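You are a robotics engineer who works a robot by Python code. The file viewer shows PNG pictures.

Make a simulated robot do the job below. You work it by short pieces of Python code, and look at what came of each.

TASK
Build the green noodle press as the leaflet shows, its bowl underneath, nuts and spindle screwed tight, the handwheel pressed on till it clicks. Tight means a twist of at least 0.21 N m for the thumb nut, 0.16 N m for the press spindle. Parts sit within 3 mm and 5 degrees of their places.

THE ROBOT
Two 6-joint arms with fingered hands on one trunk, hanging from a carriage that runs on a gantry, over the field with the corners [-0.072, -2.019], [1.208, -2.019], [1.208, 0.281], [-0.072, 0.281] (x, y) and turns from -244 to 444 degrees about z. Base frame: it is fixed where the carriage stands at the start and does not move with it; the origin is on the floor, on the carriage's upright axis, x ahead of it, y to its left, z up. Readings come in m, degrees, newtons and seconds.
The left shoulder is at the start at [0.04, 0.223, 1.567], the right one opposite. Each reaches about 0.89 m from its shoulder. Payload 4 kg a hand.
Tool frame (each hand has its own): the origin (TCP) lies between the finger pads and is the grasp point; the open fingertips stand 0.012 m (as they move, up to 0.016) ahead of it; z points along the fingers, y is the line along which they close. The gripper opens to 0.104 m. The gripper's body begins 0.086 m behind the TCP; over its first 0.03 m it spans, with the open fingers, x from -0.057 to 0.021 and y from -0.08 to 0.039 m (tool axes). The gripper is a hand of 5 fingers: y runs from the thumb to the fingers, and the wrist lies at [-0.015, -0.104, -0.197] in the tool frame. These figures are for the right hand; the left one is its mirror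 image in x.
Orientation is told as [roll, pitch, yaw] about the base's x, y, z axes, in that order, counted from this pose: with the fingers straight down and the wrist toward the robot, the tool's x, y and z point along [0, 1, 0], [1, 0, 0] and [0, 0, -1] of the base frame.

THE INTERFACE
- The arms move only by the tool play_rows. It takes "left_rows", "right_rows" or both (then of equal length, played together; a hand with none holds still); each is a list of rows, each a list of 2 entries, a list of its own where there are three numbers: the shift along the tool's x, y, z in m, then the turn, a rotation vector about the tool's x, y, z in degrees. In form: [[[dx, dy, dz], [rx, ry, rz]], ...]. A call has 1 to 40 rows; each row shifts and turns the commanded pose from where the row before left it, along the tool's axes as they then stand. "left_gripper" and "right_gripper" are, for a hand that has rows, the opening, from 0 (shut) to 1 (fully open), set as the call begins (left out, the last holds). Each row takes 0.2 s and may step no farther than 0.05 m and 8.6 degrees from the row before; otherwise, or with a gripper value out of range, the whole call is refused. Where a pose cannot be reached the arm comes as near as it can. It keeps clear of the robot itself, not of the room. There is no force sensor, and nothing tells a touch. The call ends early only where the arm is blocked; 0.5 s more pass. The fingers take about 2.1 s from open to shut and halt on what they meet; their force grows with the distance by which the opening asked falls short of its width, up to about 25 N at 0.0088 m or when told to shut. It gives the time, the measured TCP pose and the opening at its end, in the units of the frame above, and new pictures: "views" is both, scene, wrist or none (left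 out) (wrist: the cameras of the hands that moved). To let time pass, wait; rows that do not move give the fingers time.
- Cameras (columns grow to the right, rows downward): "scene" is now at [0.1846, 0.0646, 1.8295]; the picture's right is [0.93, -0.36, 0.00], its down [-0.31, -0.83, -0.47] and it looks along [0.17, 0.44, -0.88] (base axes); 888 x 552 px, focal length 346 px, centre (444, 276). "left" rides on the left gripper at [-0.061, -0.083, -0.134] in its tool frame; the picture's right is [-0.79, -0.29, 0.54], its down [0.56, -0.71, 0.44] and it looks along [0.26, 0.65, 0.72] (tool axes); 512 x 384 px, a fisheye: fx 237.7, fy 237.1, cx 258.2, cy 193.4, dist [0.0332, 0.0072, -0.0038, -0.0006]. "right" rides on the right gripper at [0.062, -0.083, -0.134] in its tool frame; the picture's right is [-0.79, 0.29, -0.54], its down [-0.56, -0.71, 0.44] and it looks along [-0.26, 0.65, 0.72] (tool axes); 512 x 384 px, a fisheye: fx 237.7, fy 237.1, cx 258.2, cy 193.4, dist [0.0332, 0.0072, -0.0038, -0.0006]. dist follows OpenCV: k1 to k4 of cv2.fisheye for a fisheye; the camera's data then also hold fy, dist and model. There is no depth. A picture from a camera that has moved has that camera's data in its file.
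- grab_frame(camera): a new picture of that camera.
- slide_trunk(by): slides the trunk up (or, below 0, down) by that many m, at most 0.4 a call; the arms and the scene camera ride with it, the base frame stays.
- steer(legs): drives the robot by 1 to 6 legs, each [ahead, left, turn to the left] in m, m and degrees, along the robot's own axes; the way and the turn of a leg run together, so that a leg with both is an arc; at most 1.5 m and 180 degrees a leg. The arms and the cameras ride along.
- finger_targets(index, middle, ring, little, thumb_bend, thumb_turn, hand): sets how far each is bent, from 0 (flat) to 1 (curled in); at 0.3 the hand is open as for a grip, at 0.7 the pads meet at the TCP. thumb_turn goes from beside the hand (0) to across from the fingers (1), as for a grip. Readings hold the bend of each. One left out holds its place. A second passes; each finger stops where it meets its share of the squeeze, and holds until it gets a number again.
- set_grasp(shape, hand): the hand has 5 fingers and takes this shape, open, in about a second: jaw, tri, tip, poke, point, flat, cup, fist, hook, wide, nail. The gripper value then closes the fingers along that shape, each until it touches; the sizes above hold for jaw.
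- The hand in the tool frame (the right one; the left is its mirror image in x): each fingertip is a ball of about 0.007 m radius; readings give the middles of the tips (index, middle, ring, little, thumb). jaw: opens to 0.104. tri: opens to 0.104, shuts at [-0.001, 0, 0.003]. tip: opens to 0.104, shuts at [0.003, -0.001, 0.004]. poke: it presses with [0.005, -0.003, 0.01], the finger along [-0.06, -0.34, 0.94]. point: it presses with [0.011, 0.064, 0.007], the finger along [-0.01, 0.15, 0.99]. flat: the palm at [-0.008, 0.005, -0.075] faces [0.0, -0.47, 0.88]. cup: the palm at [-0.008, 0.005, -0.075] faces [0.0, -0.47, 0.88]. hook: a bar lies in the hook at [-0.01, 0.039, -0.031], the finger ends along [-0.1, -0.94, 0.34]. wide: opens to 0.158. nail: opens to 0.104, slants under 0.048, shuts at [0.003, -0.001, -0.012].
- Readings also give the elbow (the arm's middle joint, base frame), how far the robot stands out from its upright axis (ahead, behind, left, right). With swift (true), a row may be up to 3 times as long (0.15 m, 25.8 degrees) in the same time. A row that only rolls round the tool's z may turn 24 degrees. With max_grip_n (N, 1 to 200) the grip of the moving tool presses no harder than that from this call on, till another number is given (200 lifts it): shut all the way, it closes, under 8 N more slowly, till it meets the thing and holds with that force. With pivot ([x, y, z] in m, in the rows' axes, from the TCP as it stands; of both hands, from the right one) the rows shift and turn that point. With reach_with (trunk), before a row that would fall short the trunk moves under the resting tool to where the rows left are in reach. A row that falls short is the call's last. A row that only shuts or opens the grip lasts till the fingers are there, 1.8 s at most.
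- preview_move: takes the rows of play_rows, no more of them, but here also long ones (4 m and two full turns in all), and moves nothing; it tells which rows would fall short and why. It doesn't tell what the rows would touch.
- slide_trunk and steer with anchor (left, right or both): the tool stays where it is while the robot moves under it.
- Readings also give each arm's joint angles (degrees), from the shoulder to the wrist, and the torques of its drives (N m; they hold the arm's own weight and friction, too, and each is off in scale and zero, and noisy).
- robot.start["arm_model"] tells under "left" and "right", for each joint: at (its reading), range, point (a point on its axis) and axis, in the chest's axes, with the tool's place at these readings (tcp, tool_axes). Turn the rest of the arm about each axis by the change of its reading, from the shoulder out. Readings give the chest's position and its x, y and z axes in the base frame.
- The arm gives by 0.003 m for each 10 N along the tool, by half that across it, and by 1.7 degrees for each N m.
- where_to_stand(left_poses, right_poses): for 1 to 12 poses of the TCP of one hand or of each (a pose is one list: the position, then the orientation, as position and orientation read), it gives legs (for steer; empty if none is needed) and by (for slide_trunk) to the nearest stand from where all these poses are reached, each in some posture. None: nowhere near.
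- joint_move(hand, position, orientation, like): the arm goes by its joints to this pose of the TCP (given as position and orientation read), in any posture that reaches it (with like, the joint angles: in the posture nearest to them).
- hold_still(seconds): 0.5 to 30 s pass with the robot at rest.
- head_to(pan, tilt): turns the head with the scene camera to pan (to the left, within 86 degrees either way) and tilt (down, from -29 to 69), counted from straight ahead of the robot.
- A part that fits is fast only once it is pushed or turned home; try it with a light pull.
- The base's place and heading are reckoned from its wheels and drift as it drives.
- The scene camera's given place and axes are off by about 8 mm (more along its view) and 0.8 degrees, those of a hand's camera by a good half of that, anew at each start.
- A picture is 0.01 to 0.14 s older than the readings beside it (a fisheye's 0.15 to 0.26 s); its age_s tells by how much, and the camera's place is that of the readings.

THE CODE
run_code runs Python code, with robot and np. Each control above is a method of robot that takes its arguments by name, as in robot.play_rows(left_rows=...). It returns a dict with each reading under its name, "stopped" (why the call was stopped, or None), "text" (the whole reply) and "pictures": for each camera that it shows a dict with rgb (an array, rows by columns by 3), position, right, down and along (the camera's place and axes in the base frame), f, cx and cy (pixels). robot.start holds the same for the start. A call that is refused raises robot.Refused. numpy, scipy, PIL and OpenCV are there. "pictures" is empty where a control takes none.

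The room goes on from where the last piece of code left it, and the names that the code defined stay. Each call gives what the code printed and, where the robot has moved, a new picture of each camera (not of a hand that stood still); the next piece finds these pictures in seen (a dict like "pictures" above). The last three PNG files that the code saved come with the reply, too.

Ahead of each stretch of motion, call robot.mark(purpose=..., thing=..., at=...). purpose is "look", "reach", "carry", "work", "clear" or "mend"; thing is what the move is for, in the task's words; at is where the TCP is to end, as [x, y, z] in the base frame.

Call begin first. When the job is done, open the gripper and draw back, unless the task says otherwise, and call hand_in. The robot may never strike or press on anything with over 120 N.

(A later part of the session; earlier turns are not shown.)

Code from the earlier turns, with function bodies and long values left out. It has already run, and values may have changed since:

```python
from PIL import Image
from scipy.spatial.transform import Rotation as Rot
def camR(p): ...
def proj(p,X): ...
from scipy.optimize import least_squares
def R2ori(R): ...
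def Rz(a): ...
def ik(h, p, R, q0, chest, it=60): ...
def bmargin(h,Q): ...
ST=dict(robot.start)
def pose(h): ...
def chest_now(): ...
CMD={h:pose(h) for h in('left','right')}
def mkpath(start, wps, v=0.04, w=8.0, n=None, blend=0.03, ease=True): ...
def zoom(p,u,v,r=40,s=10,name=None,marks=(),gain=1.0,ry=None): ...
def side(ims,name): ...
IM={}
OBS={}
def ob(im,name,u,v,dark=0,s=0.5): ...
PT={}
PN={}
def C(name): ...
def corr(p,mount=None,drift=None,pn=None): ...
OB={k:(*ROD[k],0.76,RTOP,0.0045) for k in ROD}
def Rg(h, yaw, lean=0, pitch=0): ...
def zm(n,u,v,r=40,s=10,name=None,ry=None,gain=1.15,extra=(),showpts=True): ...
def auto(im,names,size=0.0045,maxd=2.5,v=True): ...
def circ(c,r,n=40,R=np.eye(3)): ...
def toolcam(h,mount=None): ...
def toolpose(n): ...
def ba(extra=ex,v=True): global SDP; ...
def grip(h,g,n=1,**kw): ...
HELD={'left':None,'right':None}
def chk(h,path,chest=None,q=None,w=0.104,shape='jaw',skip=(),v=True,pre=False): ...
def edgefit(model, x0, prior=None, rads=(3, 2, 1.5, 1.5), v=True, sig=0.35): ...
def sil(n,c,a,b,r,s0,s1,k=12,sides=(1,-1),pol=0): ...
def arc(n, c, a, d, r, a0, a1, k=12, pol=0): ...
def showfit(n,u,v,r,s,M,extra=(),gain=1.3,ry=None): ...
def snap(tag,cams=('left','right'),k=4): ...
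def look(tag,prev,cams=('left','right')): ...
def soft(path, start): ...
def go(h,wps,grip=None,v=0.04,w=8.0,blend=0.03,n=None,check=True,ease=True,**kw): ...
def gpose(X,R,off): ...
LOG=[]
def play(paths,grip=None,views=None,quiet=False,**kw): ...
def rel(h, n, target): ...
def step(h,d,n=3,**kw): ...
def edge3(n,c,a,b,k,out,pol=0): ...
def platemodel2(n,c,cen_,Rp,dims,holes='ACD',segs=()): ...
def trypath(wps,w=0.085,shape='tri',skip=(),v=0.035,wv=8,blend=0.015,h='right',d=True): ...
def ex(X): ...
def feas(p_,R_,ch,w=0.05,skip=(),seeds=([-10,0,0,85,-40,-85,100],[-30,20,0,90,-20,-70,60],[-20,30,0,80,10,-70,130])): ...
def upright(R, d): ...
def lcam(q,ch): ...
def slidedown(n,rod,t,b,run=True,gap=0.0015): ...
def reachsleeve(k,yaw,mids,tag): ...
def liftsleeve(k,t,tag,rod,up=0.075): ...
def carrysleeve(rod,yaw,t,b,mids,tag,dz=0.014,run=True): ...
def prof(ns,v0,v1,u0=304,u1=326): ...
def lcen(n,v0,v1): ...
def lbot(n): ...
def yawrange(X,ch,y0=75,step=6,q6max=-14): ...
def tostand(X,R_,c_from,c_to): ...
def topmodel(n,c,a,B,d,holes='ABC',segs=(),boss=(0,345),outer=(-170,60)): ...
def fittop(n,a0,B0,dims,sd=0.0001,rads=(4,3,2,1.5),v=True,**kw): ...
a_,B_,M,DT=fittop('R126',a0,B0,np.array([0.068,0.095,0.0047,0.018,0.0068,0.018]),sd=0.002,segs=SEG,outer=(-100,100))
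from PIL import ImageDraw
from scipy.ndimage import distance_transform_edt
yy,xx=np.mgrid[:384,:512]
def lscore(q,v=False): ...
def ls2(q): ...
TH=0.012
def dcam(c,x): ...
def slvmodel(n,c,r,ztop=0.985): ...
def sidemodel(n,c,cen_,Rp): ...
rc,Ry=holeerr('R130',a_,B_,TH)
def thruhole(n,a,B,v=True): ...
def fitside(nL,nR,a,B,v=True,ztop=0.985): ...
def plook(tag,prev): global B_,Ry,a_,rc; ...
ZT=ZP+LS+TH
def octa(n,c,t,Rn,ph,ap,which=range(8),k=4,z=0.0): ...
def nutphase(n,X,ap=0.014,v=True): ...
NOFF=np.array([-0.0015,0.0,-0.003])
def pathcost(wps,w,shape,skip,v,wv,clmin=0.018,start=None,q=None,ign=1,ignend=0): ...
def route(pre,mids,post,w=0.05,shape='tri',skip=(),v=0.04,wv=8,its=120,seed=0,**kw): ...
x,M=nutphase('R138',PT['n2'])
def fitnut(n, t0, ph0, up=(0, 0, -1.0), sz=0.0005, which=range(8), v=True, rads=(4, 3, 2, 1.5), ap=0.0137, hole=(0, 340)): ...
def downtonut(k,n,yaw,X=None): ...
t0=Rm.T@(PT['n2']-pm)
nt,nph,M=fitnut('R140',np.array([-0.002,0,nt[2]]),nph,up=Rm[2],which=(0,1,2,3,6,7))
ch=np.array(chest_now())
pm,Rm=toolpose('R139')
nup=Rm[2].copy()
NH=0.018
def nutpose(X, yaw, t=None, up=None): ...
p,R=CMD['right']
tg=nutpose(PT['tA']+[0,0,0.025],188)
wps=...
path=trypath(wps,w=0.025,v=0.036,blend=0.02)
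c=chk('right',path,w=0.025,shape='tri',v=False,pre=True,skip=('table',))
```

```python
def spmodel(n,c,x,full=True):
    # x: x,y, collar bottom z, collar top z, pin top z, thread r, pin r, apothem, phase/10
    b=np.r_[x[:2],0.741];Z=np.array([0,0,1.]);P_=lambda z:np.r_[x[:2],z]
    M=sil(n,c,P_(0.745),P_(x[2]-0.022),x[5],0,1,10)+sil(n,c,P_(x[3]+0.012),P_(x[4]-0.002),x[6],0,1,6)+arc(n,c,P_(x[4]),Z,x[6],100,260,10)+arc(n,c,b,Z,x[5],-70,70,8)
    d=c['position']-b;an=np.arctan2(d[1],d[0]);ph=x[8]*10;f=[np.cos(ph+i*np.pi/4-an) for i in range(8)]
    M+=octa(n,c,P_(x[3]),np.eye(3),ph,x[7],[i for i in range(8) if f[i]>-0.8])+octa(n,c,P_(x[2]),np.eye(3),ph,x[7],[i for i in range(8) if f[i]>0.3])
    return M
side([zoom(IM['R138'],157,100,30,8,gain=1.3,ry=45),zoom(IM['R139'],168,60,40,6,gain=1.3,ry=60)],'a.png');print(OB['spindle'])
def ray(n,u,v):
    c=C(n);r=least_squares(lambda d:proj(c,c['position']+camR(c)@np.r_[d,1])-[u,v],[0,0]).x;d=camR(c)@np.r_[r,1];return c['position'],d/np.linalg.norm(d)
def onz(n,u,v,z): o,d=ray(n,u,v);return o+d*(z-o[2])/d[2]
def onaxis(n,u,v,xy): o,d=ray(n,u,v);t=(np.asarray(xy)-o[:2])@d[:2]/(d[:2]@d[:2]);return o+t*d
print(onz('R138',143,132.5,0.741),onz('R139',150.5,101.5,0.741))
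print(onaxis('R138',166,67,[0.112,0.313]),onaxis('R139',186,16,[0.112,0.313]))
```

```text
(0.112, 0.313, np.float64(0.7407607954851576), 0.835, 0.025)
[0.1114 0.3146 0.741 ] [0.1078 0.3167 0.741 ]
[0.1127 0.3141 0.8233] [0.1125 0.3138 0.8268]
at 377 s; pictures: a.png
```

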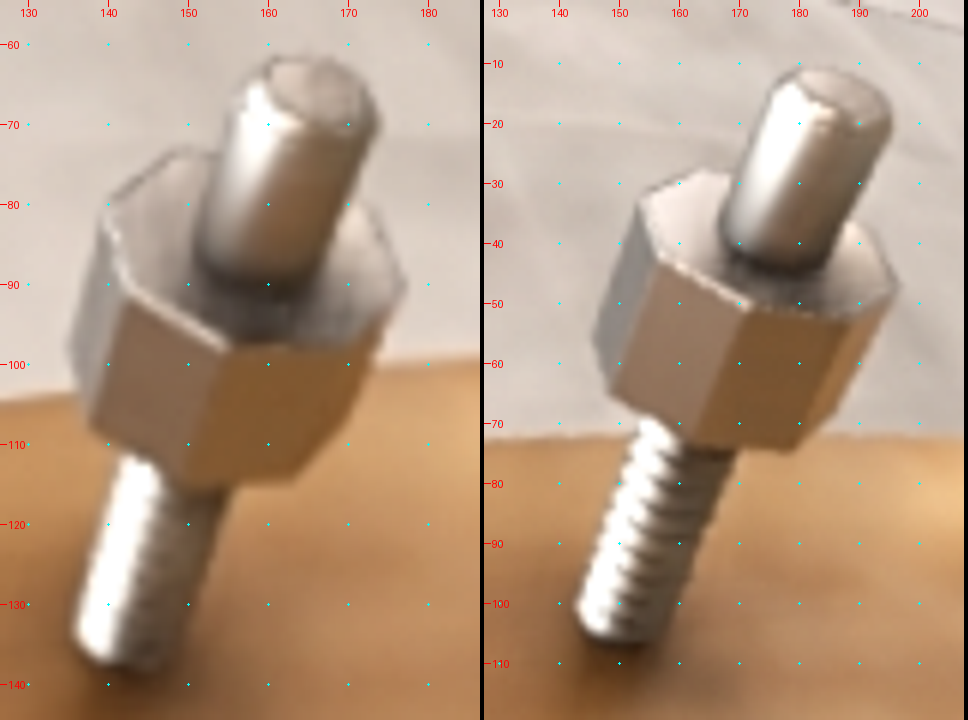

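```python
robot.mark(purpose='carry',thing='thumb nut',at=[0.167,0.438,1.034])
play({'right':path})
snap('141');nt,nph,M=fitnut('R141',nt,nph,up=nup,which=(0,1,2,7));print(nt,nph,ST['right_fingertips'])
im=showfit('R141',245,250,45,9,M);side([im,zm('R141',170,280,110,3.7,gain=1.3)],'a.png')
zm('L141',445,205,45,9,'b.png',gain=1.4,ry=40)
```

```text
right [0.1685 0.4374 1.0605] [0.7, 0.0, -172.1] err mm [ 1.6 -0.7  0.8] deg 0.70 w 0.0218 q [12.8, 39.0, 0.0, 104.7, 78.5, -100.2, -62.4]
fit mm [ -2.75  -0.77  -2.73 -17.53  13.83   4.09] sd [0.25 0.32 0.49 3.7  0.11 0.07] rms 0.95
[-0.0028 -0.0008 -0.0027] -10.04284716163756 [[0.007, 0.0157, 0.0032], [-0.0101, 0.0164, 0.004], [-0.0271, -0.0035, -0.066], [-0.0426, -0.0079, -0.0704], [0.0004, -0.0213, 0.0034]]
at 380 s; pictures: scene, right, a.png, b.png
```

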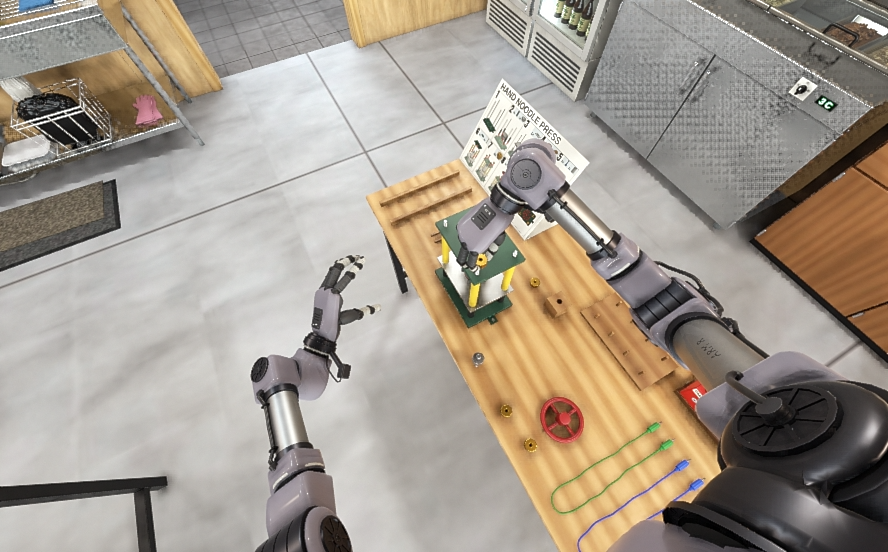

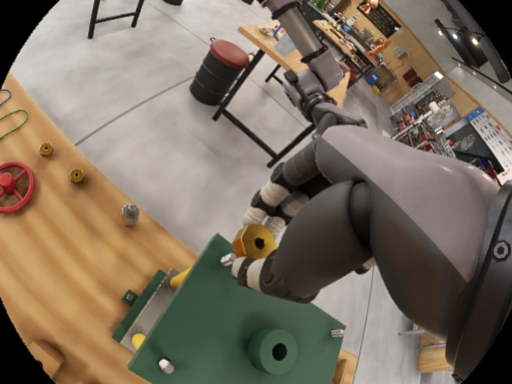

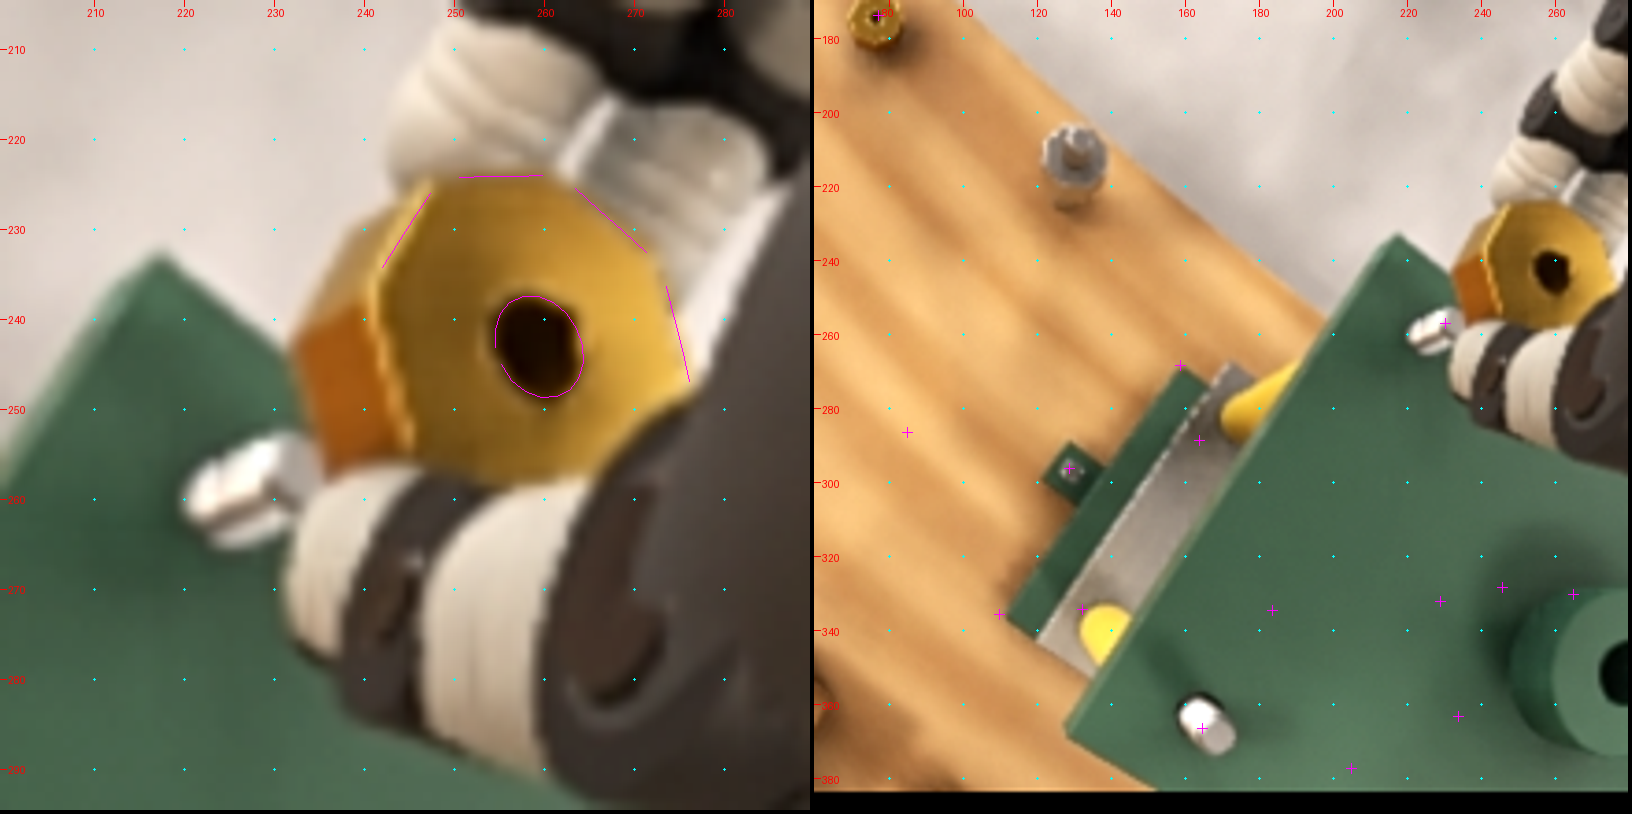

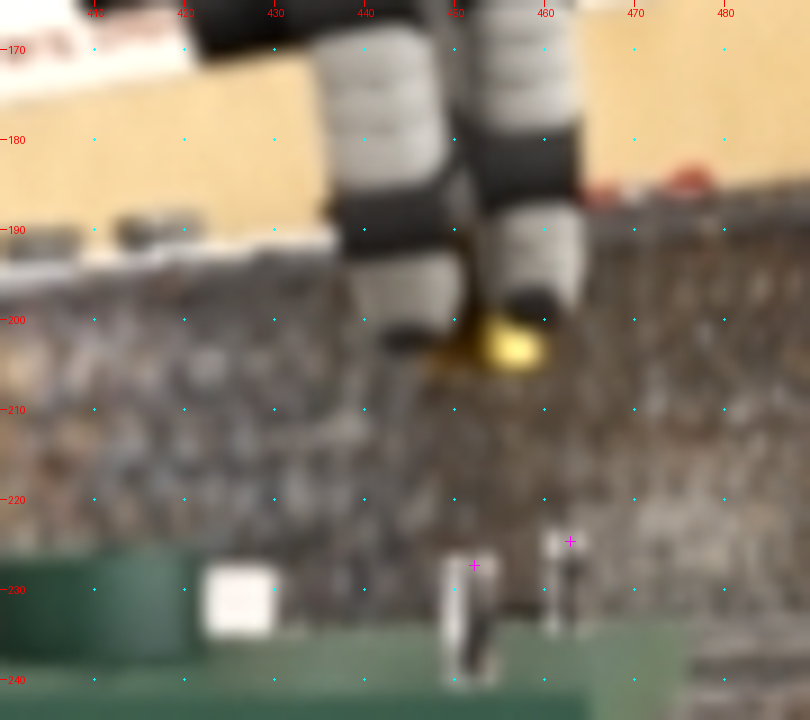

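```python
def pmask(poly):
    m=Image.new('L',(512,384),0);ImageDraw.Draw(m).polygon(poly,fill=1);f=(np.array(m)==0)&(np.hypot(xx-258,yy-193)<272);f[[0,-1]]=0;f[:,[0,-1]]=0;return distance_transform_edt(f)
BODY=[(270,172),(285,150),(320,131),(345,122),(400,138),(470,168),(512,178),(512,384),(443,384),(438,339),(398,314),(372,274)]
MSHUT=pmask([(241,222),(248,203)]+BODY+[(314,304),(290,304),(250,292),(231,279),(228,265),(231,243)])
MOPEN=pmask([(245,205),(250,185)]+BODY+[(316,315),(255,316),(228,308),(220,295),(224,280),(256,276),(275,245),(262,215)])
PLT=np.zeros(3)   # top plate: offset x,y from the rods' centre, turn
NUTS={}
def presspts(n,c,plt,rr=0.0039,rods='ABCD',boss=True):
    Rp=Rz(np.degrees(plt[2]*10));c0_=np.r_[rc[:2]+plt[:2],ZT];Z=np.array([0,0,1.]);M=[]
    for sd_ in('+x','-x','+y','-y'):
        s=1 if sd_[0]=='+' else -1;ax=0 if sd_[1]=='x' else 1
        l=DT[1-ax]-0.004;M+=platemodel2(n,c,c0_-Z*(TH if s*(CPOS-c0_)[ax]>DT[ax] else 0),Rp,DT[:3],'',[(sd_,-l,l)])
    if boss: M+=arc(n,c,c0_+Z*DT[3],Z,DT[4],0,345,24,pol=1)
    for k in rods: M+=sil(n,c,PT['t'+k]-Z*0.002,PT['t'+k]-Z*0.012,rr,0,1,6)+arc(n,c,PT['t'+k]-Z*0.0005,Z,rr-0.0002,115,245,6)
    return M
def regpress(n,mask=None,rods=None,freeplate=False,v=True,boss=True,sp=0.003):
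    global CPOS,PLT
    mask=MSHUT if mask is None else mask;rods=[k for k in 'ABCD' if k not in NUTS] if rods is None else rods
    PN.pop(n,None);c0=C(n);CPOS=c0['position'];cam=lambda x:corr(IM[n],pn=np.r_[x[:3],x[3:6]*10])
    keep_=[]
    for _,uv,nr,pol in presspts(n,c0,PLT,rods=rods,boss=boss):
        u=np.clip(uv[:,0],0,511).astype(int);v_=np.clip(uv[:,1],0,383).astype(int);keep_.append(mask[v_,u]>4)
    def model(x): return [(n,uv[k],nr[k],pol) for (_,uv,nr,pol),k in zip(presspts(n,cam(x),x[6:9],x[9],rods,boss),keep_) if k.any()]
    x=edgefit(model,np.r_[np.zeros(6),PLT,0.0041],prior=lambda y:np.r_[y[:3]/sp,y[3:6]/0.0002,(y[6:9]-PLT)/(np.array([0.001,0.001,0.001]) if freeplate else 0.0002),(y[9]-0.0041)/0.0002],rads=(6,4,3,2,1.5),v=v)
    PN[n]=np.r_[x[:3],x[3:6]*10]
    if freeplate: PLT=x[6:9]
    return model(x)
M=regpress('R141',freeplate=True);print(PLT);showfit('R141',235,305,125,3.6,M).crop((0,160,900,735)).save('a.png')
def nutframe(up):
    z=np.array(up,float);z/=np.linalg.norm(z);x_=np.array([0,1.,0]);x_-=z*(x_@z);x_/=np.linalg.norm(x_);return np.c_[x_,np.cross(z,x_),z]
def nutmodel(n,tc,t,up,ph,ap,th,rh,top=(0,1,2,7),low=(1,2),vert=(1,)):
    Rn=nutframe(up);M=octa(n,tc,t,Rn,ph,ap,top,5)+octa(n,tc,t,Rn,ph,ap,low,5,z=-th)+arc(n,tc,t,Rn[:,2],rh,0,340,18,pol=1)
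    for i in vert:
        a=ph+(i+0.5)*np.pi/4;e=Rn@[np.cos(a),np.sin(a),0]*ap/np.cos(np.pi/8);M+=edge3(n,tc,t+e-Rn[:,2]*0.002,t+e-Rn[:,2]*(th-0.002),6,Rn@[-np.sin(a),np.cos(a),0])
    return M
def fitnut2(n,t0,ph0,up0,th=0.0125,sth=0.0001,stilt=0.03,sz=0.0005,v=True,rads=(3,2,1.5,1.5),**kw):
    tc=toolcam('right');U=lambda x:np.r_[x[4:6]*10,-1]
    def model(x): return nutmodel(n,tc,x[:3],U(x),x[3]*10,x[6],x[7],x[8],**kw)
    u0=np.array(up0[:2])/-up0[2]/10
    x=edgefit(model,[*t0,np.radians(ph0)/10,*u0,0.0138,th,0.0041],prior=lambda y:np.r_[(y[2]-t0[2])/sz,(y[4:6]-u0)/(stilt/10),(y[6]-0.0138)/0.0001,(y[7]-th)/sth,(y[8]-0.0041)/0.0003],rads=rads,v=v)
    return x[:3],np.degrees(x[3]*10),U(x)/np.linalg.norm(U(x)),model(x),x[7]
t,ph,up,M1,NTH=fitnut2('R139',np.array([-0.003,0.00235,-0.0026]),0,nup,sth=0.002,stilt=0.002,top=(0,1,2,3,4,6,7),low=(1,2,3),vert=(1,2));print(t,ph,up,NTH)
t,ph,up,M2,_=fitnut2('R141',nt,-7,nup,th=NTH);print(t,ph,up,nup)
side([showfit('R139',255,242,30,12,M1),showfit('R141',255,242,30,12,M2)],'b.png')
```

```text
fit mm [-1.64 -0.37 -0.33 -0.22  0.31  0.33 -0.34  0.95  0.11  3.89] sd [0.32 0.31 0.21 0.15 0.13 0.12 0.11 0.16 0.14 0.06] rms 0.82
[-0.0003  0.001   0.0001]
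fit mm [-2.89  2.43 -2.62 -0.5   0.03 -0.39 13.81 12.54  4.08] sd [0.23 0.32 0.46 1.96 0.2  0.2  0.07 0.39 0.14] rms 0.77
[-0.0029  0.0024 -0.0026] -0.28365188064909913 [ 0.0003 -0.0039 -1.    ] 0.012541311521325493
fit mm [ -2.81  -0.73  -2.62 -13.01  -3.22  -2.88  13.78  12.52   4.09] sd [0.23 0.31 0.46 2.62 1.03 1.57 0.08 0.1  0.07] rms 0.99
[-0.0028 -0.0007 -0.0026] -7.451748572281837 [-0.0321 -0.0287 -0.9991] [ 0.0007 -0.0037 -1.    ]
at 380 s; pictures: a.png, b.png
```

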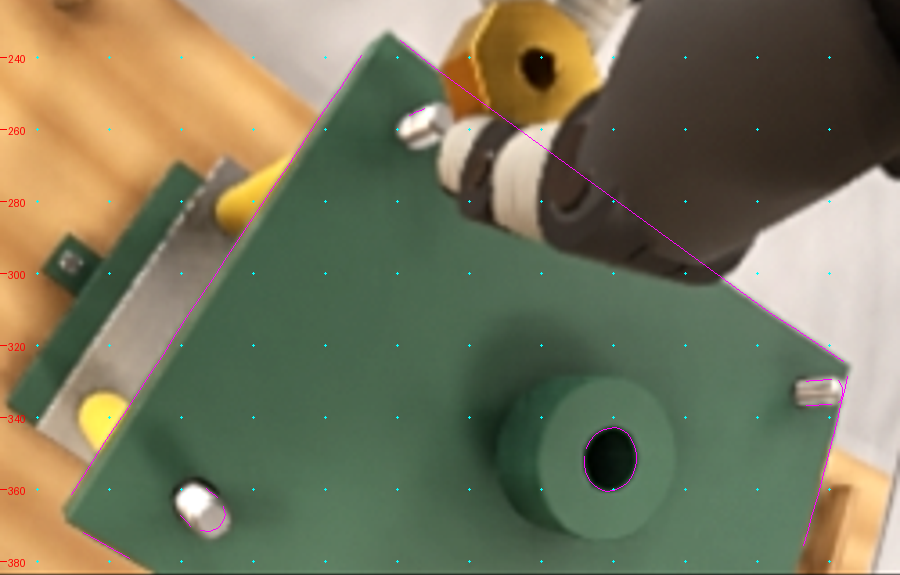

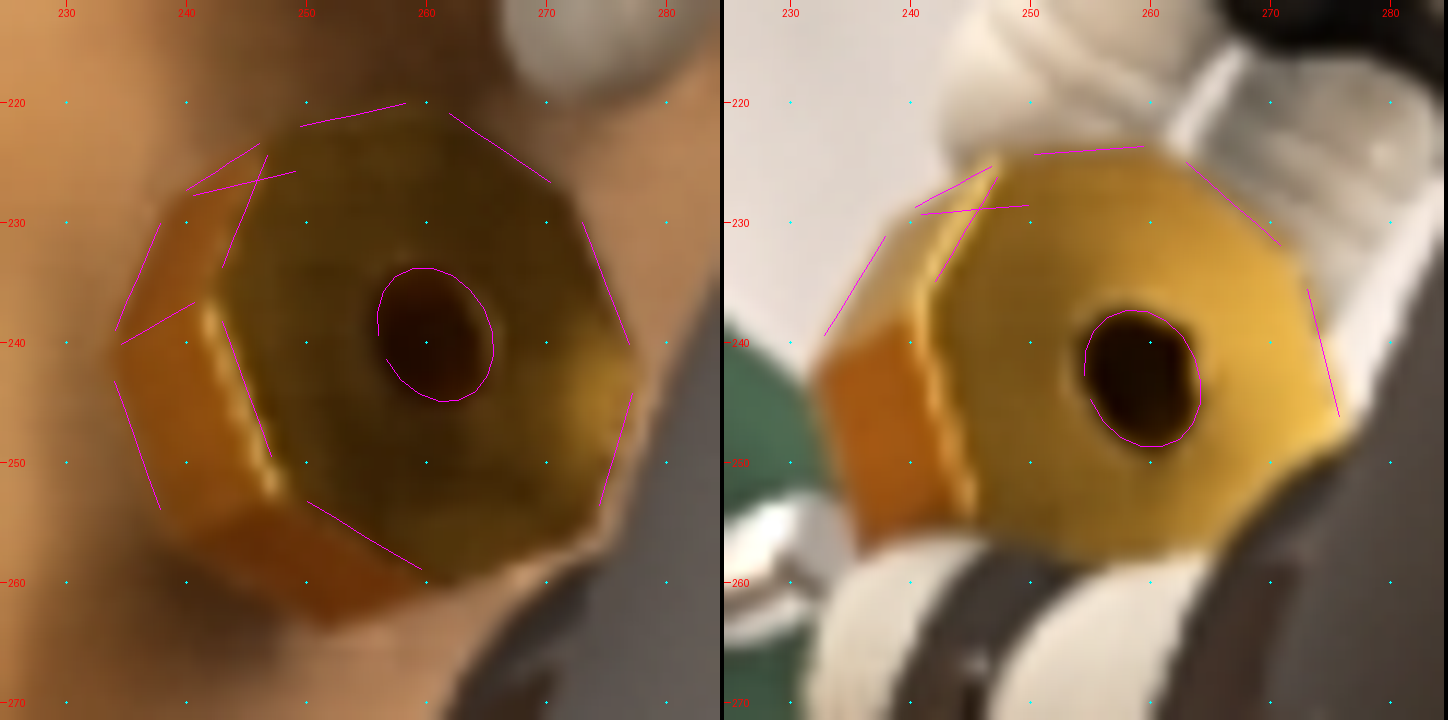

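```python
PLT=np.r_[PLT,0.0]
def presspts(n,c,plt,rr=0.0039,rods='ABCD',boss=True):
    Rp=Rz(np.degrees(plt[2]*10));c0_=np.r_[rc[:2]+plt[:2],ZT+plt[3]];Z=np.array([0,0,1.]);M=[]
    for sd_ in('+x','-x','+y','-y'):
        s=1 if sd_[0]=='+' else -1;ax=0 if sd_[1]=='x' else 1
        l=DT[1-ax]-0.004;M+=platemodel2(n,c,c0_-Z*(TH if s*(CPOS-c0_)[ax]>DT[ax] else 0),Rp,DT[:3],'',[(sd_,-l,l)])
    if boss: M+=arc(n,c,c0_+Z*DT[3],Z,DT[4],0,345,24,pol=1)
    for k in rods:
        m=sil(n,c,PT['t'+k]-Z*0.002,PT['t'+k]-Z*0.011,rr,0,1,6)+arc(n,c,PT['t'+k]-Z*0.0003,Z,rr-0.0004,115,245,8);M+=[(a,b,d,-1) for a,b,d,_ in m]
    return M
def splitseg(n,uv,nr,pol,k):
    i=np.where(k)[0];return [(n,uv[j],nr[j],pol) for j in np.split(i,np.where(np.diff(i)>1)[0]+1) if len(j)>1]
def regpress(n,mask=None,rods=None,freeplate=False,v=True,boss=True,sp=0.003):
    global CPOS,PLT
    mask=MSHUT if mask is None else mask;rods=[k for k in 'ABCD' if k not in NUTS] if rods is None else rods
    PN.pop(n,None);c0=C(n);CPOS=c0['position'];cam=lambda x:corr(IM[n],pn=np.r_[x[:3],x[3:6]*10])
    keep_=[]
    for _,uv,nr,pol in presspts(n,c0,PLT,rods=rods,boss=boss):
        u=np.clip(uv[:,0],0,511).astype(int);v_=np.clip(uv[:,1],0,383).astype(int);keep_.append(mask[v_,u]>3)
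    def model(x): return sum([splitseg(*m,k) for m,k in zip(presspts(n,cam(x),x[6:10],x[10],rods,boss),keep_)],[])
    x=edgefit(model,np.r_[np.zeros(6),PLT,0.004],prior=lambda y:np.r_[y[:3]/sp,y[3:6]/0.0002,(y[6:10]-PLT)/(0.001 if freeplate else 0.0001),(y[10]-0.004)/0.0001],rads=(6,4,3,2,1.5),v=v)
    PN[n]=np.r_[x[:3],x[3:6]*10]
    if freeplate: PLT=x[6:10]
    return model(x)
PLT[3]=-0.001;M=regpress('R141',freeplate=True);print(PLT);c=C('R141')
side([showfit('R141',*proj(c,PT['t'+k]-[0,0,0.006]),16,14,M) for k in 'ABC'],'a.png')
NK=dict(top=(7,0,1,2,3),low=(2,3),vert=(1,2))
t,ph,up,M1,NTH=fitnut2('R139',np.array([-0.003,0.00235,-0.0026]),0,nup,sth=0.002,stilt=0.002,**NK);print(t,ph,up,NTH)
t,ph,up,M2,_=fitnut2('R141',nt,-7,nup,th=NTH,**NK);print(t,ph,up,nup)
side([showfit('R139',255,242,30,12,M1),showfit('R141',255,242,30,12,M2)],'b.png')
pm,Rm=toolpose('R141');print('bottom-tip',(pm+Rm@(t-up*NH)-PT['tA'])*1e3,'tilt',np.degrees(Rm@up)[:2])
```

```text
fit mm [-1.73 -0.6  -0.4  -0.27  0.4   0.38 -0.33  0.87  0.01  0.14  3.95] sd [0.36 0.38 0.34 0.15 0.12 0.12 0.11 0.16 0.14 0.41 0.06] rms 0.86
[-0.0003  0.0009  0.      0.0001]
fit mm [-2.91  2.56 -2.51  1.05  0.04 -0.38 13.77 12.65  4.08] sd [0.23 0.33 0.47 2.06 0.2  0.2  0.07 0.4  0.14] rms 0.72
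[-0.0029  0.0026 -0.0025] 0.5987441840739393 [ 0.0004 -0.0038 -1.    ] 0.012649923598229435
fit mm [ -2.9   -0.59  -2.6  -11.42  -4.    -0.69  13.77  12.63   4.13] sd [0.22 0.3  0.46 1.12 0.87 1.34 0.08 0.1  0.08] rms 0.92
[-0.0029 -0.0006 -0.0026] -6.543403583999671 [-0.04   -0.0068 -0.9992] [ 0.0007 -0.0037 -1.    ]
bottom-tip [ 0.8728 -1.5416 26.1369] tilt [0.1419 3.023 ]
at 380 s; pictures: a.png, b.png
```

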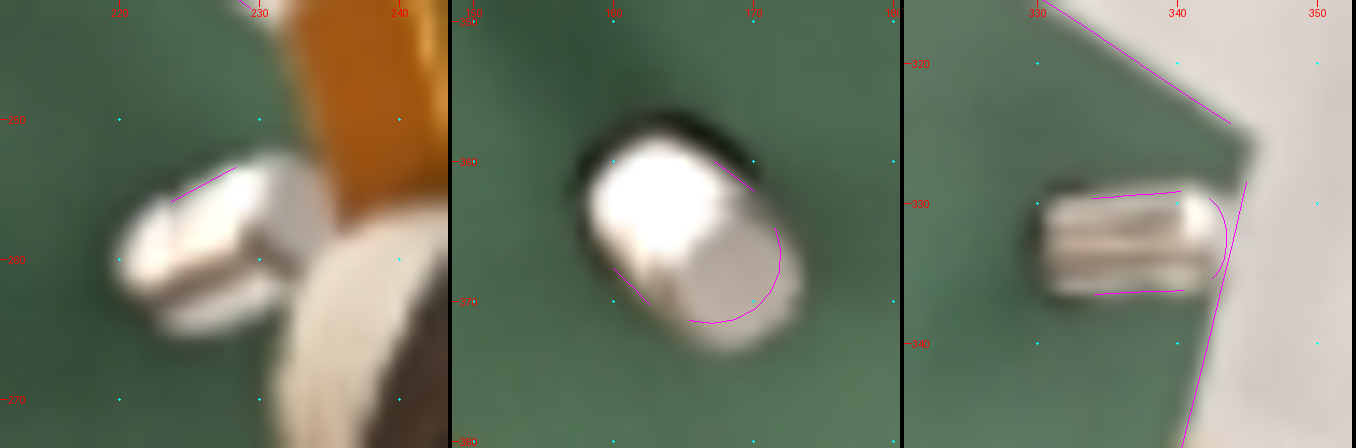

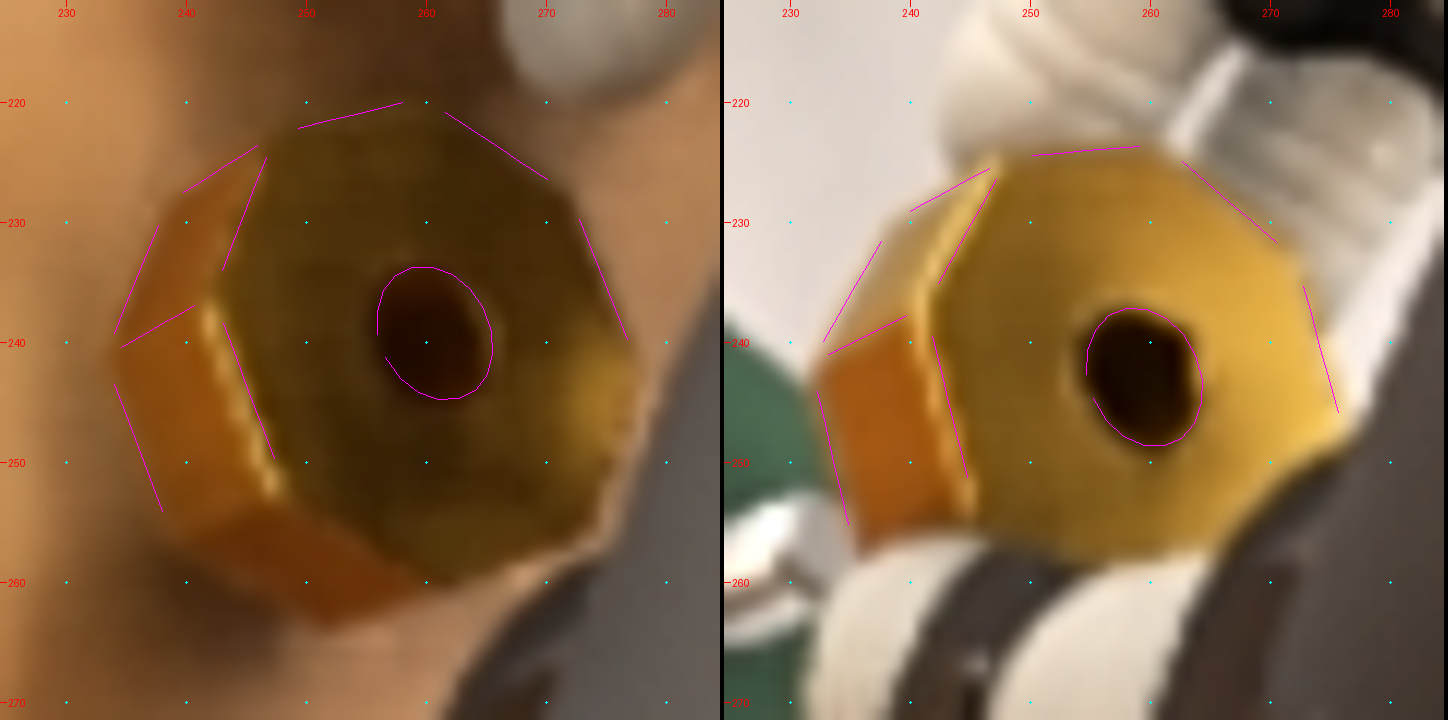

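```python
c=C('R141');ims=[]
for k in 'ABC':
    X=PT['t'+k];mk=[proj(c,circ(np.r_[X[:2],z],0.004)) for z in(ZT,X[2])]+[proj(c,circ(np.r_[X[:2],X[2]+0.003],0.0035))]
    print(k,proj(c,np.r_[X[:2],ZT]).round(1),proj(c,X).round(1));ims.append(zoom(IM['R141'],*proj(c,X-[0,0,0.006]),14,16,marks=mk))
side(ims,'a.png')
c=C('L138');print([ (k,proj(c,PT['t'+k]).round(1),proj(c,np.r_[PT['t'+k][:2],ZT]).round(1)) for k in 'ABCD'])
side([zoom(IM['L138'],456,234,16,16,gain=1.5),zoom(IM['L138'],354,234,16,16,gain=1.5)],'b.png')
```

```text
A [224.  260.8] [231.5 257.1]
B [162.7 363. ] [167.  366.8]
C [331.7 333.2] [341.8 332.6]
[('A', array([452.2, 227.3]), array([452.3, 239.4])), ('B', array([462.7, 224.7]), array([462.9, 234. ])), ('C', array([353.5, 229.5]), array([353.5, 238.8])), ('D', array([381.7, 227.4]), array([381.8, 235.2]))]
at 380 s; pictures: a.png, b.png
```

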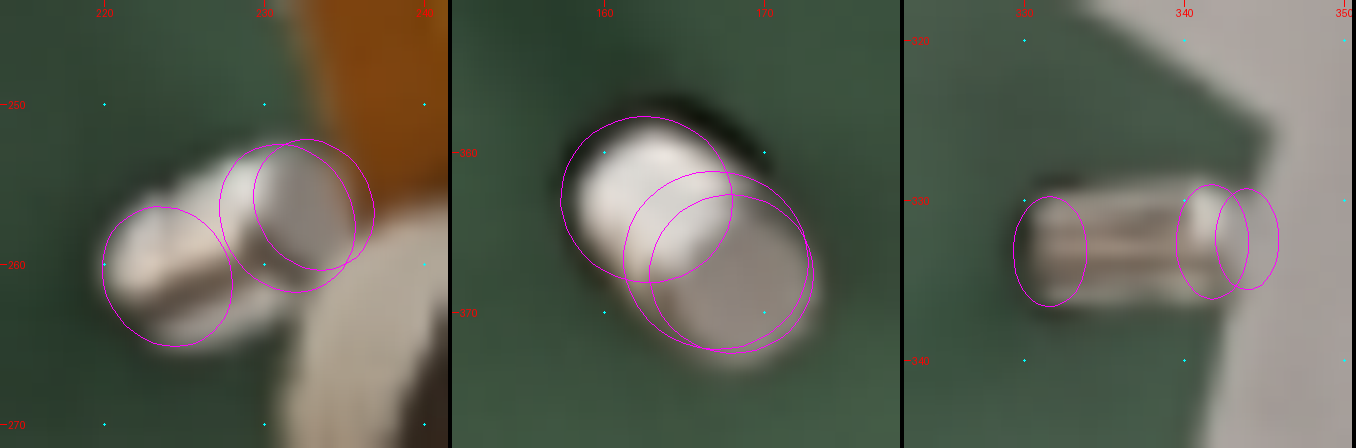

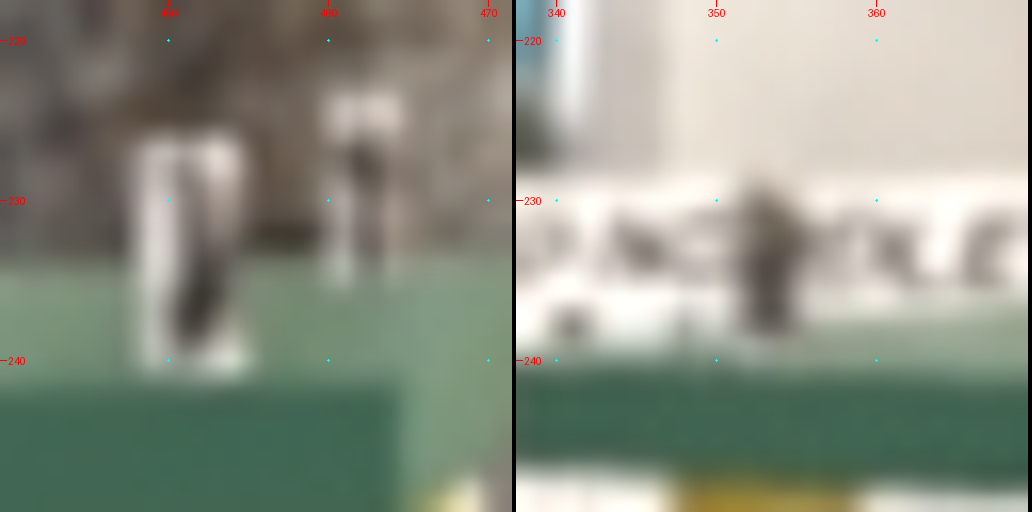

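```python
TIP={k:PT['t'+k]+[0,0,0.0015] for k in 'ABCD'}
def presspts(n,c,plt,rr=0.0039,rods='ABCD',boss=True):
    Rp=Rz(np.degrees(plt[2]*10));c0_=np.r_[rc[:2]+plt[:2],ZT+plt[3]];Z=np.array([0,0,1.]);M=[]
    for sd_ in('+x','-x','+y','-y'):
        s=1 if sd_[0]=='+' else -1;ax=0 if sd_[1]=='x' else 1
        l=DT[1-ax]-0.004;M+=platemodel2(n,c,c0_-Z*(TH if s*(CPOS-c0_)[ax]>DT[ax] else 0),Rp,DT[:3],'',[(sd_,-l,l)])
    if boss: M+=arc(n,c,c0_+Z*DT[3],Z,DT[4],0,345,24,pol=1)
    for k in rods:
        m=sil(n,c,TIP[k]-Z*0.002,TIP[k]-Z*0.012,rr,0,1,6)+arc(n,c,TIP[k],Z,rr-0.0002,115,245,8);M+=[(a,b,d,-1) for a,b,d,_ in m]
    return M
PLT[3]=0;regpress('R141',freeplate=True);print(PLT)
nt,nph=t,ph;nup=(up*0.7+nup*0.3);nup/=np.linalg.norm(nup)
def nutlook(tag,rod,left=True,upd_=True,stilt=0.015,sz=0.0003):
    global nt,nph,nup
    snap(tag,cams=('left','right') if left else('right',));n='R'+tag;M=regpress(n,v=False)
    t,ph,up,M2,_=fitnut2(n,nt,nph,nup,th=NTH,stilt=stilt,sz=sz,v=False,**NK)
    pm,Rm=toolpose(n);e=pm+Rm@(t-up*NH)-TIP[rod]
    print('nut in tool',(t*1e3).round(1),'ph %.1f'%ph,'bottom-tip',(e*1e3).round(1),'tilt',np.degrees(Rm@up)[:2].round(1),'tool',pm.round(4),'tq',ST['right_joint torques'])
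    if upd_: nt,nph,nup=t,ph,up
    ims=[showfit(n,245,250,42,8,M+M2)]
    if left: ims.append(zoom(IM['L'+tag],*(proj(C('L138'),TIP[rod])+[0,-4]),24,14,gain=1.5))
    side(ims,'a.png');return e
tg=rel('right','R141',nutpose(TIP['A']+[0,0,0.0035],188))
go('right',[(tg[0]+[0,0,0.008],tg[1]),tg],v=0.009,blend=0.004)
e=nutlook('142','A')
```

```text
fit mm [-2.28 -0.19  0.37 -0.27  0.38  0.37 -0.37  0.8   0.03 -0.87  3.94] sd [0.36 0.48 0.48 0.15 0.12 0.13 0.11 0.16 0.14 0.64 0.06] rms 0.79
[-0.0004  0.0008  0.     -0.0009]
right [0.1686 0.4404 1.0395] [-1.6, 0.5, -172.1] err mm [ 2.6  1.5 -0.1] deg 0.84 w 0.0218 q [10.7, 37.6, 0.0, 104.3, 75.2, -97.4, -65.8]
nut in tool [-2.9 -0.7 -2.7] ph -5.8 bottom-tip [0.8 0.3 3.3] tilt [-0.1  1.3] tool [0.1692 0.4382 1.0394] tq [9.89, 11.36, -0.58, 6.92, 0.01, 0.4, 0.23]
at 381 s; pictures: scene, right, a.png
```

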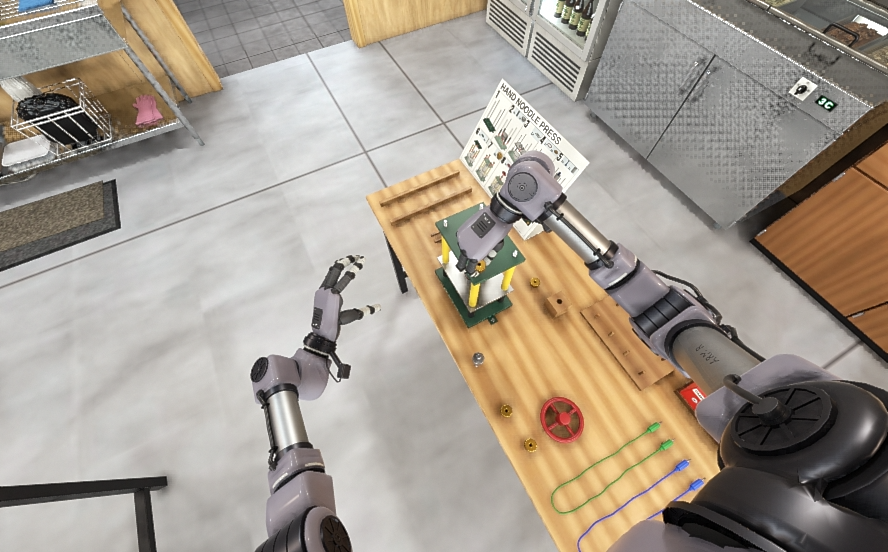

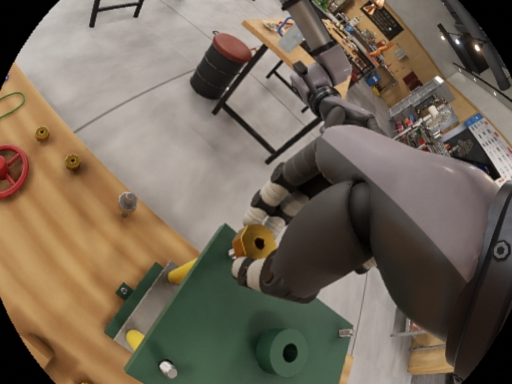

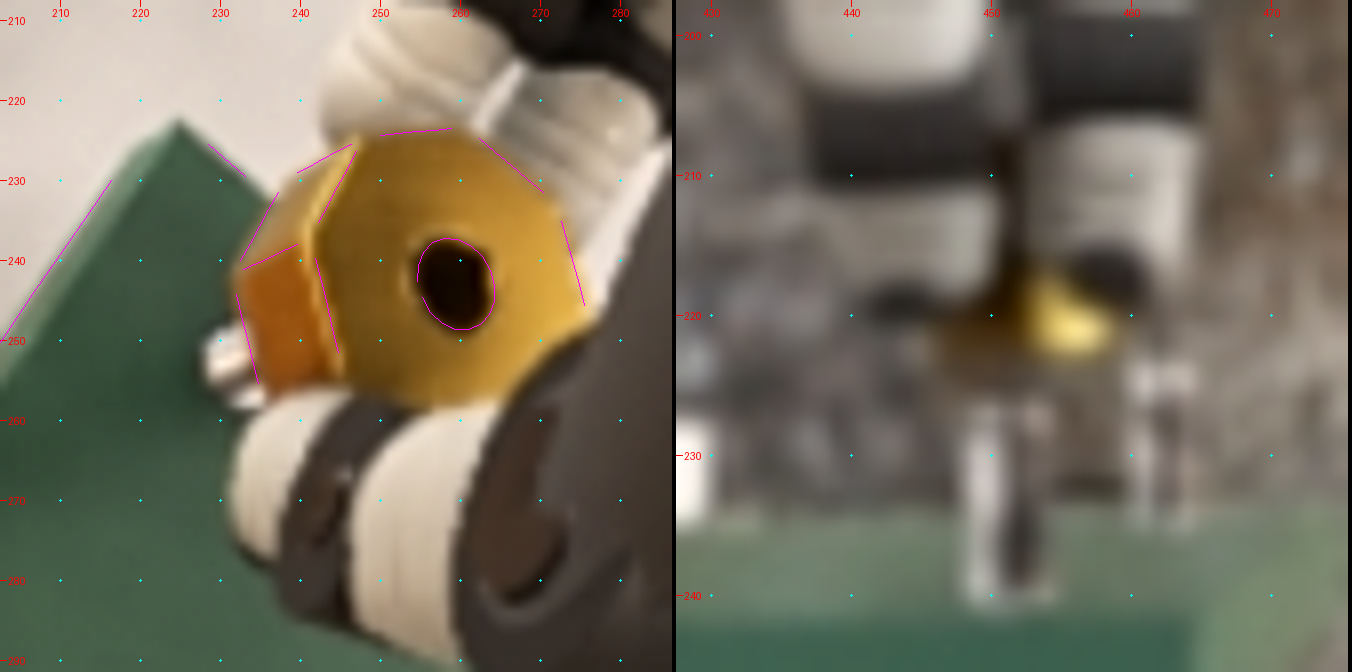

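```python
step('right',[-0.0006,-0.0002,-0.0068],n=3)
e=nutlook('143','A')
```

```text
right [0.1683 0.4385 1.0344] [-1.7, 0.5, -172.1] err mm [ 2.9 -0.2  1.6] deg 0.77 w 0.0222 q [10.4, 37.2, 0.0, 103.8, 74.7, -97.1, -66.5]
nut in tool [-2.9 -0.7 -2.7] ph -5.3 bottom-tip [ 0.5 -0.  -0.9] tilt [0.  1.6] tool [0.169  0.438  1.0352] tq [9.67, 9.09, 0.09, 5.95, -0.39, 0.48, 0.35]
at 382 s; pictures: scene, right, a.png
```

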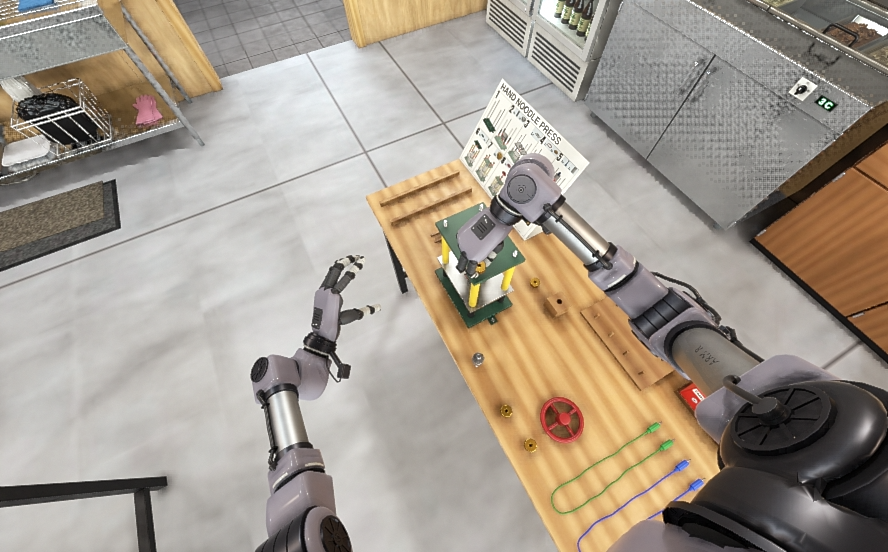

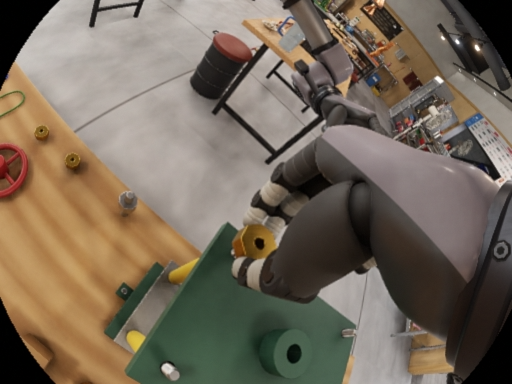

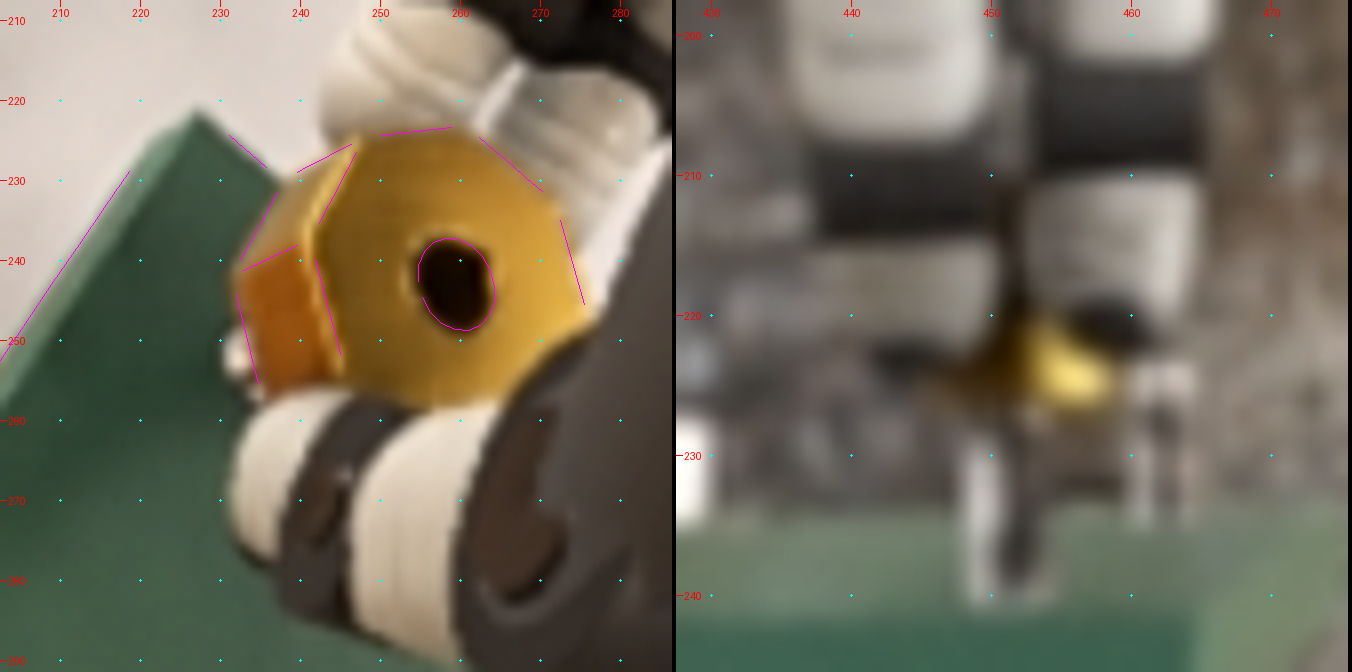

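```python
A_=[];b_=[];rows=[]
for l in LOG[-75:]:
    if l['h']!='right': continue
    pc,Rc=l['path'][-1];pm,Rm=l['pose'];e=pm-pc
    if abs(Rc[2,2])<0.99 or np.linalg.norm(e)>0.006: continue
    y=R2ori(Rc)[2]%360;et=Rc.T@e;rows.append((round(y),(e*1e3).round(1).tolist(),np.degrees(Rot.from_matrix(Rc.T@Rm).as_rotvec()).round(1).tolist()))
    A_.append(np.c_[np.eye(2),Rc[:2,:2]]);b_.append(e[:2])
x=np.linalg.lstsq(np.vstack(A_),np.concatenate(b_),rcond=None)[0];print('base part',x[:2]*1e3,'tool part',x[2:]*1e3,'rms',np.std(np.vstack(A_)@x-np.concatenate(b_))*1e3)
for r in rows[::3]: print(r)
```

```text
base part [ 0.108  -0.3171] tool part [-1.4877 -0.5866] rms 1.423596176003316
(20, [0.7, -1.5, 1.3], [0.5, -0.4, 0.2])
(24, [3.1, -0.3, 0.2], [0.2, -0.4, 0.3])
(24, [0.1, 0.3, 3.1], [0.3, -0.0, 0.3])
(360, [-1.3, -1.5, -0.1], [0.2, -0.4, 0.2])
(360, [-0.9, -5.1, 0.1], [0.1, -0.4, 0.3])
(20, [0.3, -0.5, -1.6], [0.5, -0.3, -0.0])
(5, [-1.6, -3.3, -1.2], [0.4, -0.3, -0.0])
(5, [-1.6, -2.8, 1.6], [0.1, -0.5, -0.1])
(40, [0.6, -0.9, -1.1], [0.2, -0.2, 0.4])
(0, [-1.1, -5.4, 1.4], [0.2, -0.5, -0.0])
(0, [-1.5, -3.5, 1.3], [0.2, -0.5, 0.2])
(20, [0.1, -1.6, 0.7], [0.5, -0.6, 0.1])
(20, [-0.3, -1.6, -0.4], [0.5, -0.6, 0.1])
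(355, [-1.0, -3.8, 2.0], [0.3, -0.1, -0.1])
(355, [-0.6, -2.9, 1.9], [0.4, -0.5, 0.3])
(80, [1.9, 0.8, 1.0], [0.4, 0.3, 0.3])
(80, [2.3, -0.6, 1.4], [0.3, 0.3, 0.3])
(80, [-2.1, 0.4, 1.2], [0.3, 0.3, 0.3])
(110, [1.9, 0.1, -0.9], [0.3, 0.5, 0.3])
(120, [-0.7, -1.7, -2.3], [0.3, 0.5, 0.3])
(121, [2.7, 0.6, 0.2], [0.6, 0.3, 0.4])
(121, [3.9, 1.1, 4.2], [0.5, 0.0, 0.4])
(121, [2.8, 1.0, -0.4], [0.7, 0.2, 0.4])
(124, [1.5, -3.3, 0.7], [0.7, 0.5, 0.2])
(188, [2.9, -0.2, 1.6], [-0.2, 0.5, 0.5])
at 382 s; pictures: none, as the robot has not moved
```

```python
ET=np.array([-0.0015,-0.0006,0])
def turnpath(ang,piv_t,axis,dz,per=8.0,R1=None,ease=True):
    # turn about the upright axis through `axis` (command space); piv_t is that point in the tool
    p,R=CMD['right'];a0=p+R@piv_t;N=int(np.ceil(abs(ang)/per+(1.2 if ease else 0)));wt=np.ones(N)
    if ease: wt[0]=wt[-1]=0.4
    s=np.cumsum(wt)/wt.sum();rv_=np.zeros(3) if R1 is None else Rot.from_matrix(R.T@R1).as_rotvec();out=[]
    for f in s:
        g=min(1,f*2.5);Rk=Rz(ang*f)@R@Rot.from_rotvec(rv_*g).as_matrix();a=np.r_[a0[:2]+(np.asarray(axis)[:2]-a0[:2])*g,a0[2]+dz*f];out.append((a-Rk@piv_t,Rk))
    return out
piv=nt-nup*NH+ET;p,R=CMD['right'];print((p+R@piv-TIP['A'])*1e3,(toolpose('R143')[0]-pose('right')[0])*1e3,(toolpose('R141')[0]-LOG[-3]['pose'][0])*1e3)
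AXD=np.array([-0.0008,0.0008,0])
path=turnpath(-90,piv,TIP['A']+AXD,-0.0015);c=chk('right',path,w=0.025,shape='tri',pre=True,skip=('A','yA'))
robot.mark(purpose='work',thing='thumb nut',at=[0.168,0.44,1.02])
play({'right':path});e=nutlook('144','A')
```

```text
[-2.5938  2.4159 -3.2163] [ 0.6966 -0.5424  0.7509] [ 0.9217 -0.7122 -0.6107]
chk right n 13 err 0.0000 margin 20 step 8 clear 0.015 tp0 row 12 end [ -4.  16.   0. 122.   7. -82.  13.] held 0.008 tp0 row 12 | every row is in reach
right [0.167  0.4429 1.0315] [-2.1, 1.7, 98.1] err mm [3.1 1.  0.2] deg 1.05 w 0.0204 q [-3.6, 17.0, 0.0, 121.2, 8.1, -82.3, 13.2]
nut in tool [-2.4 -1.  -2.9] ph -13.2 bottom-tip [ 0.2  0.3 -4.7] tilt [0.2 0.7] tool [0.1666 0.4414 1.0312] tq [7.35, 4.97, 0.29, 7.53, -1.11, 0.53, 0.3]
at 385 s; pictures: scene, right, a.png
```

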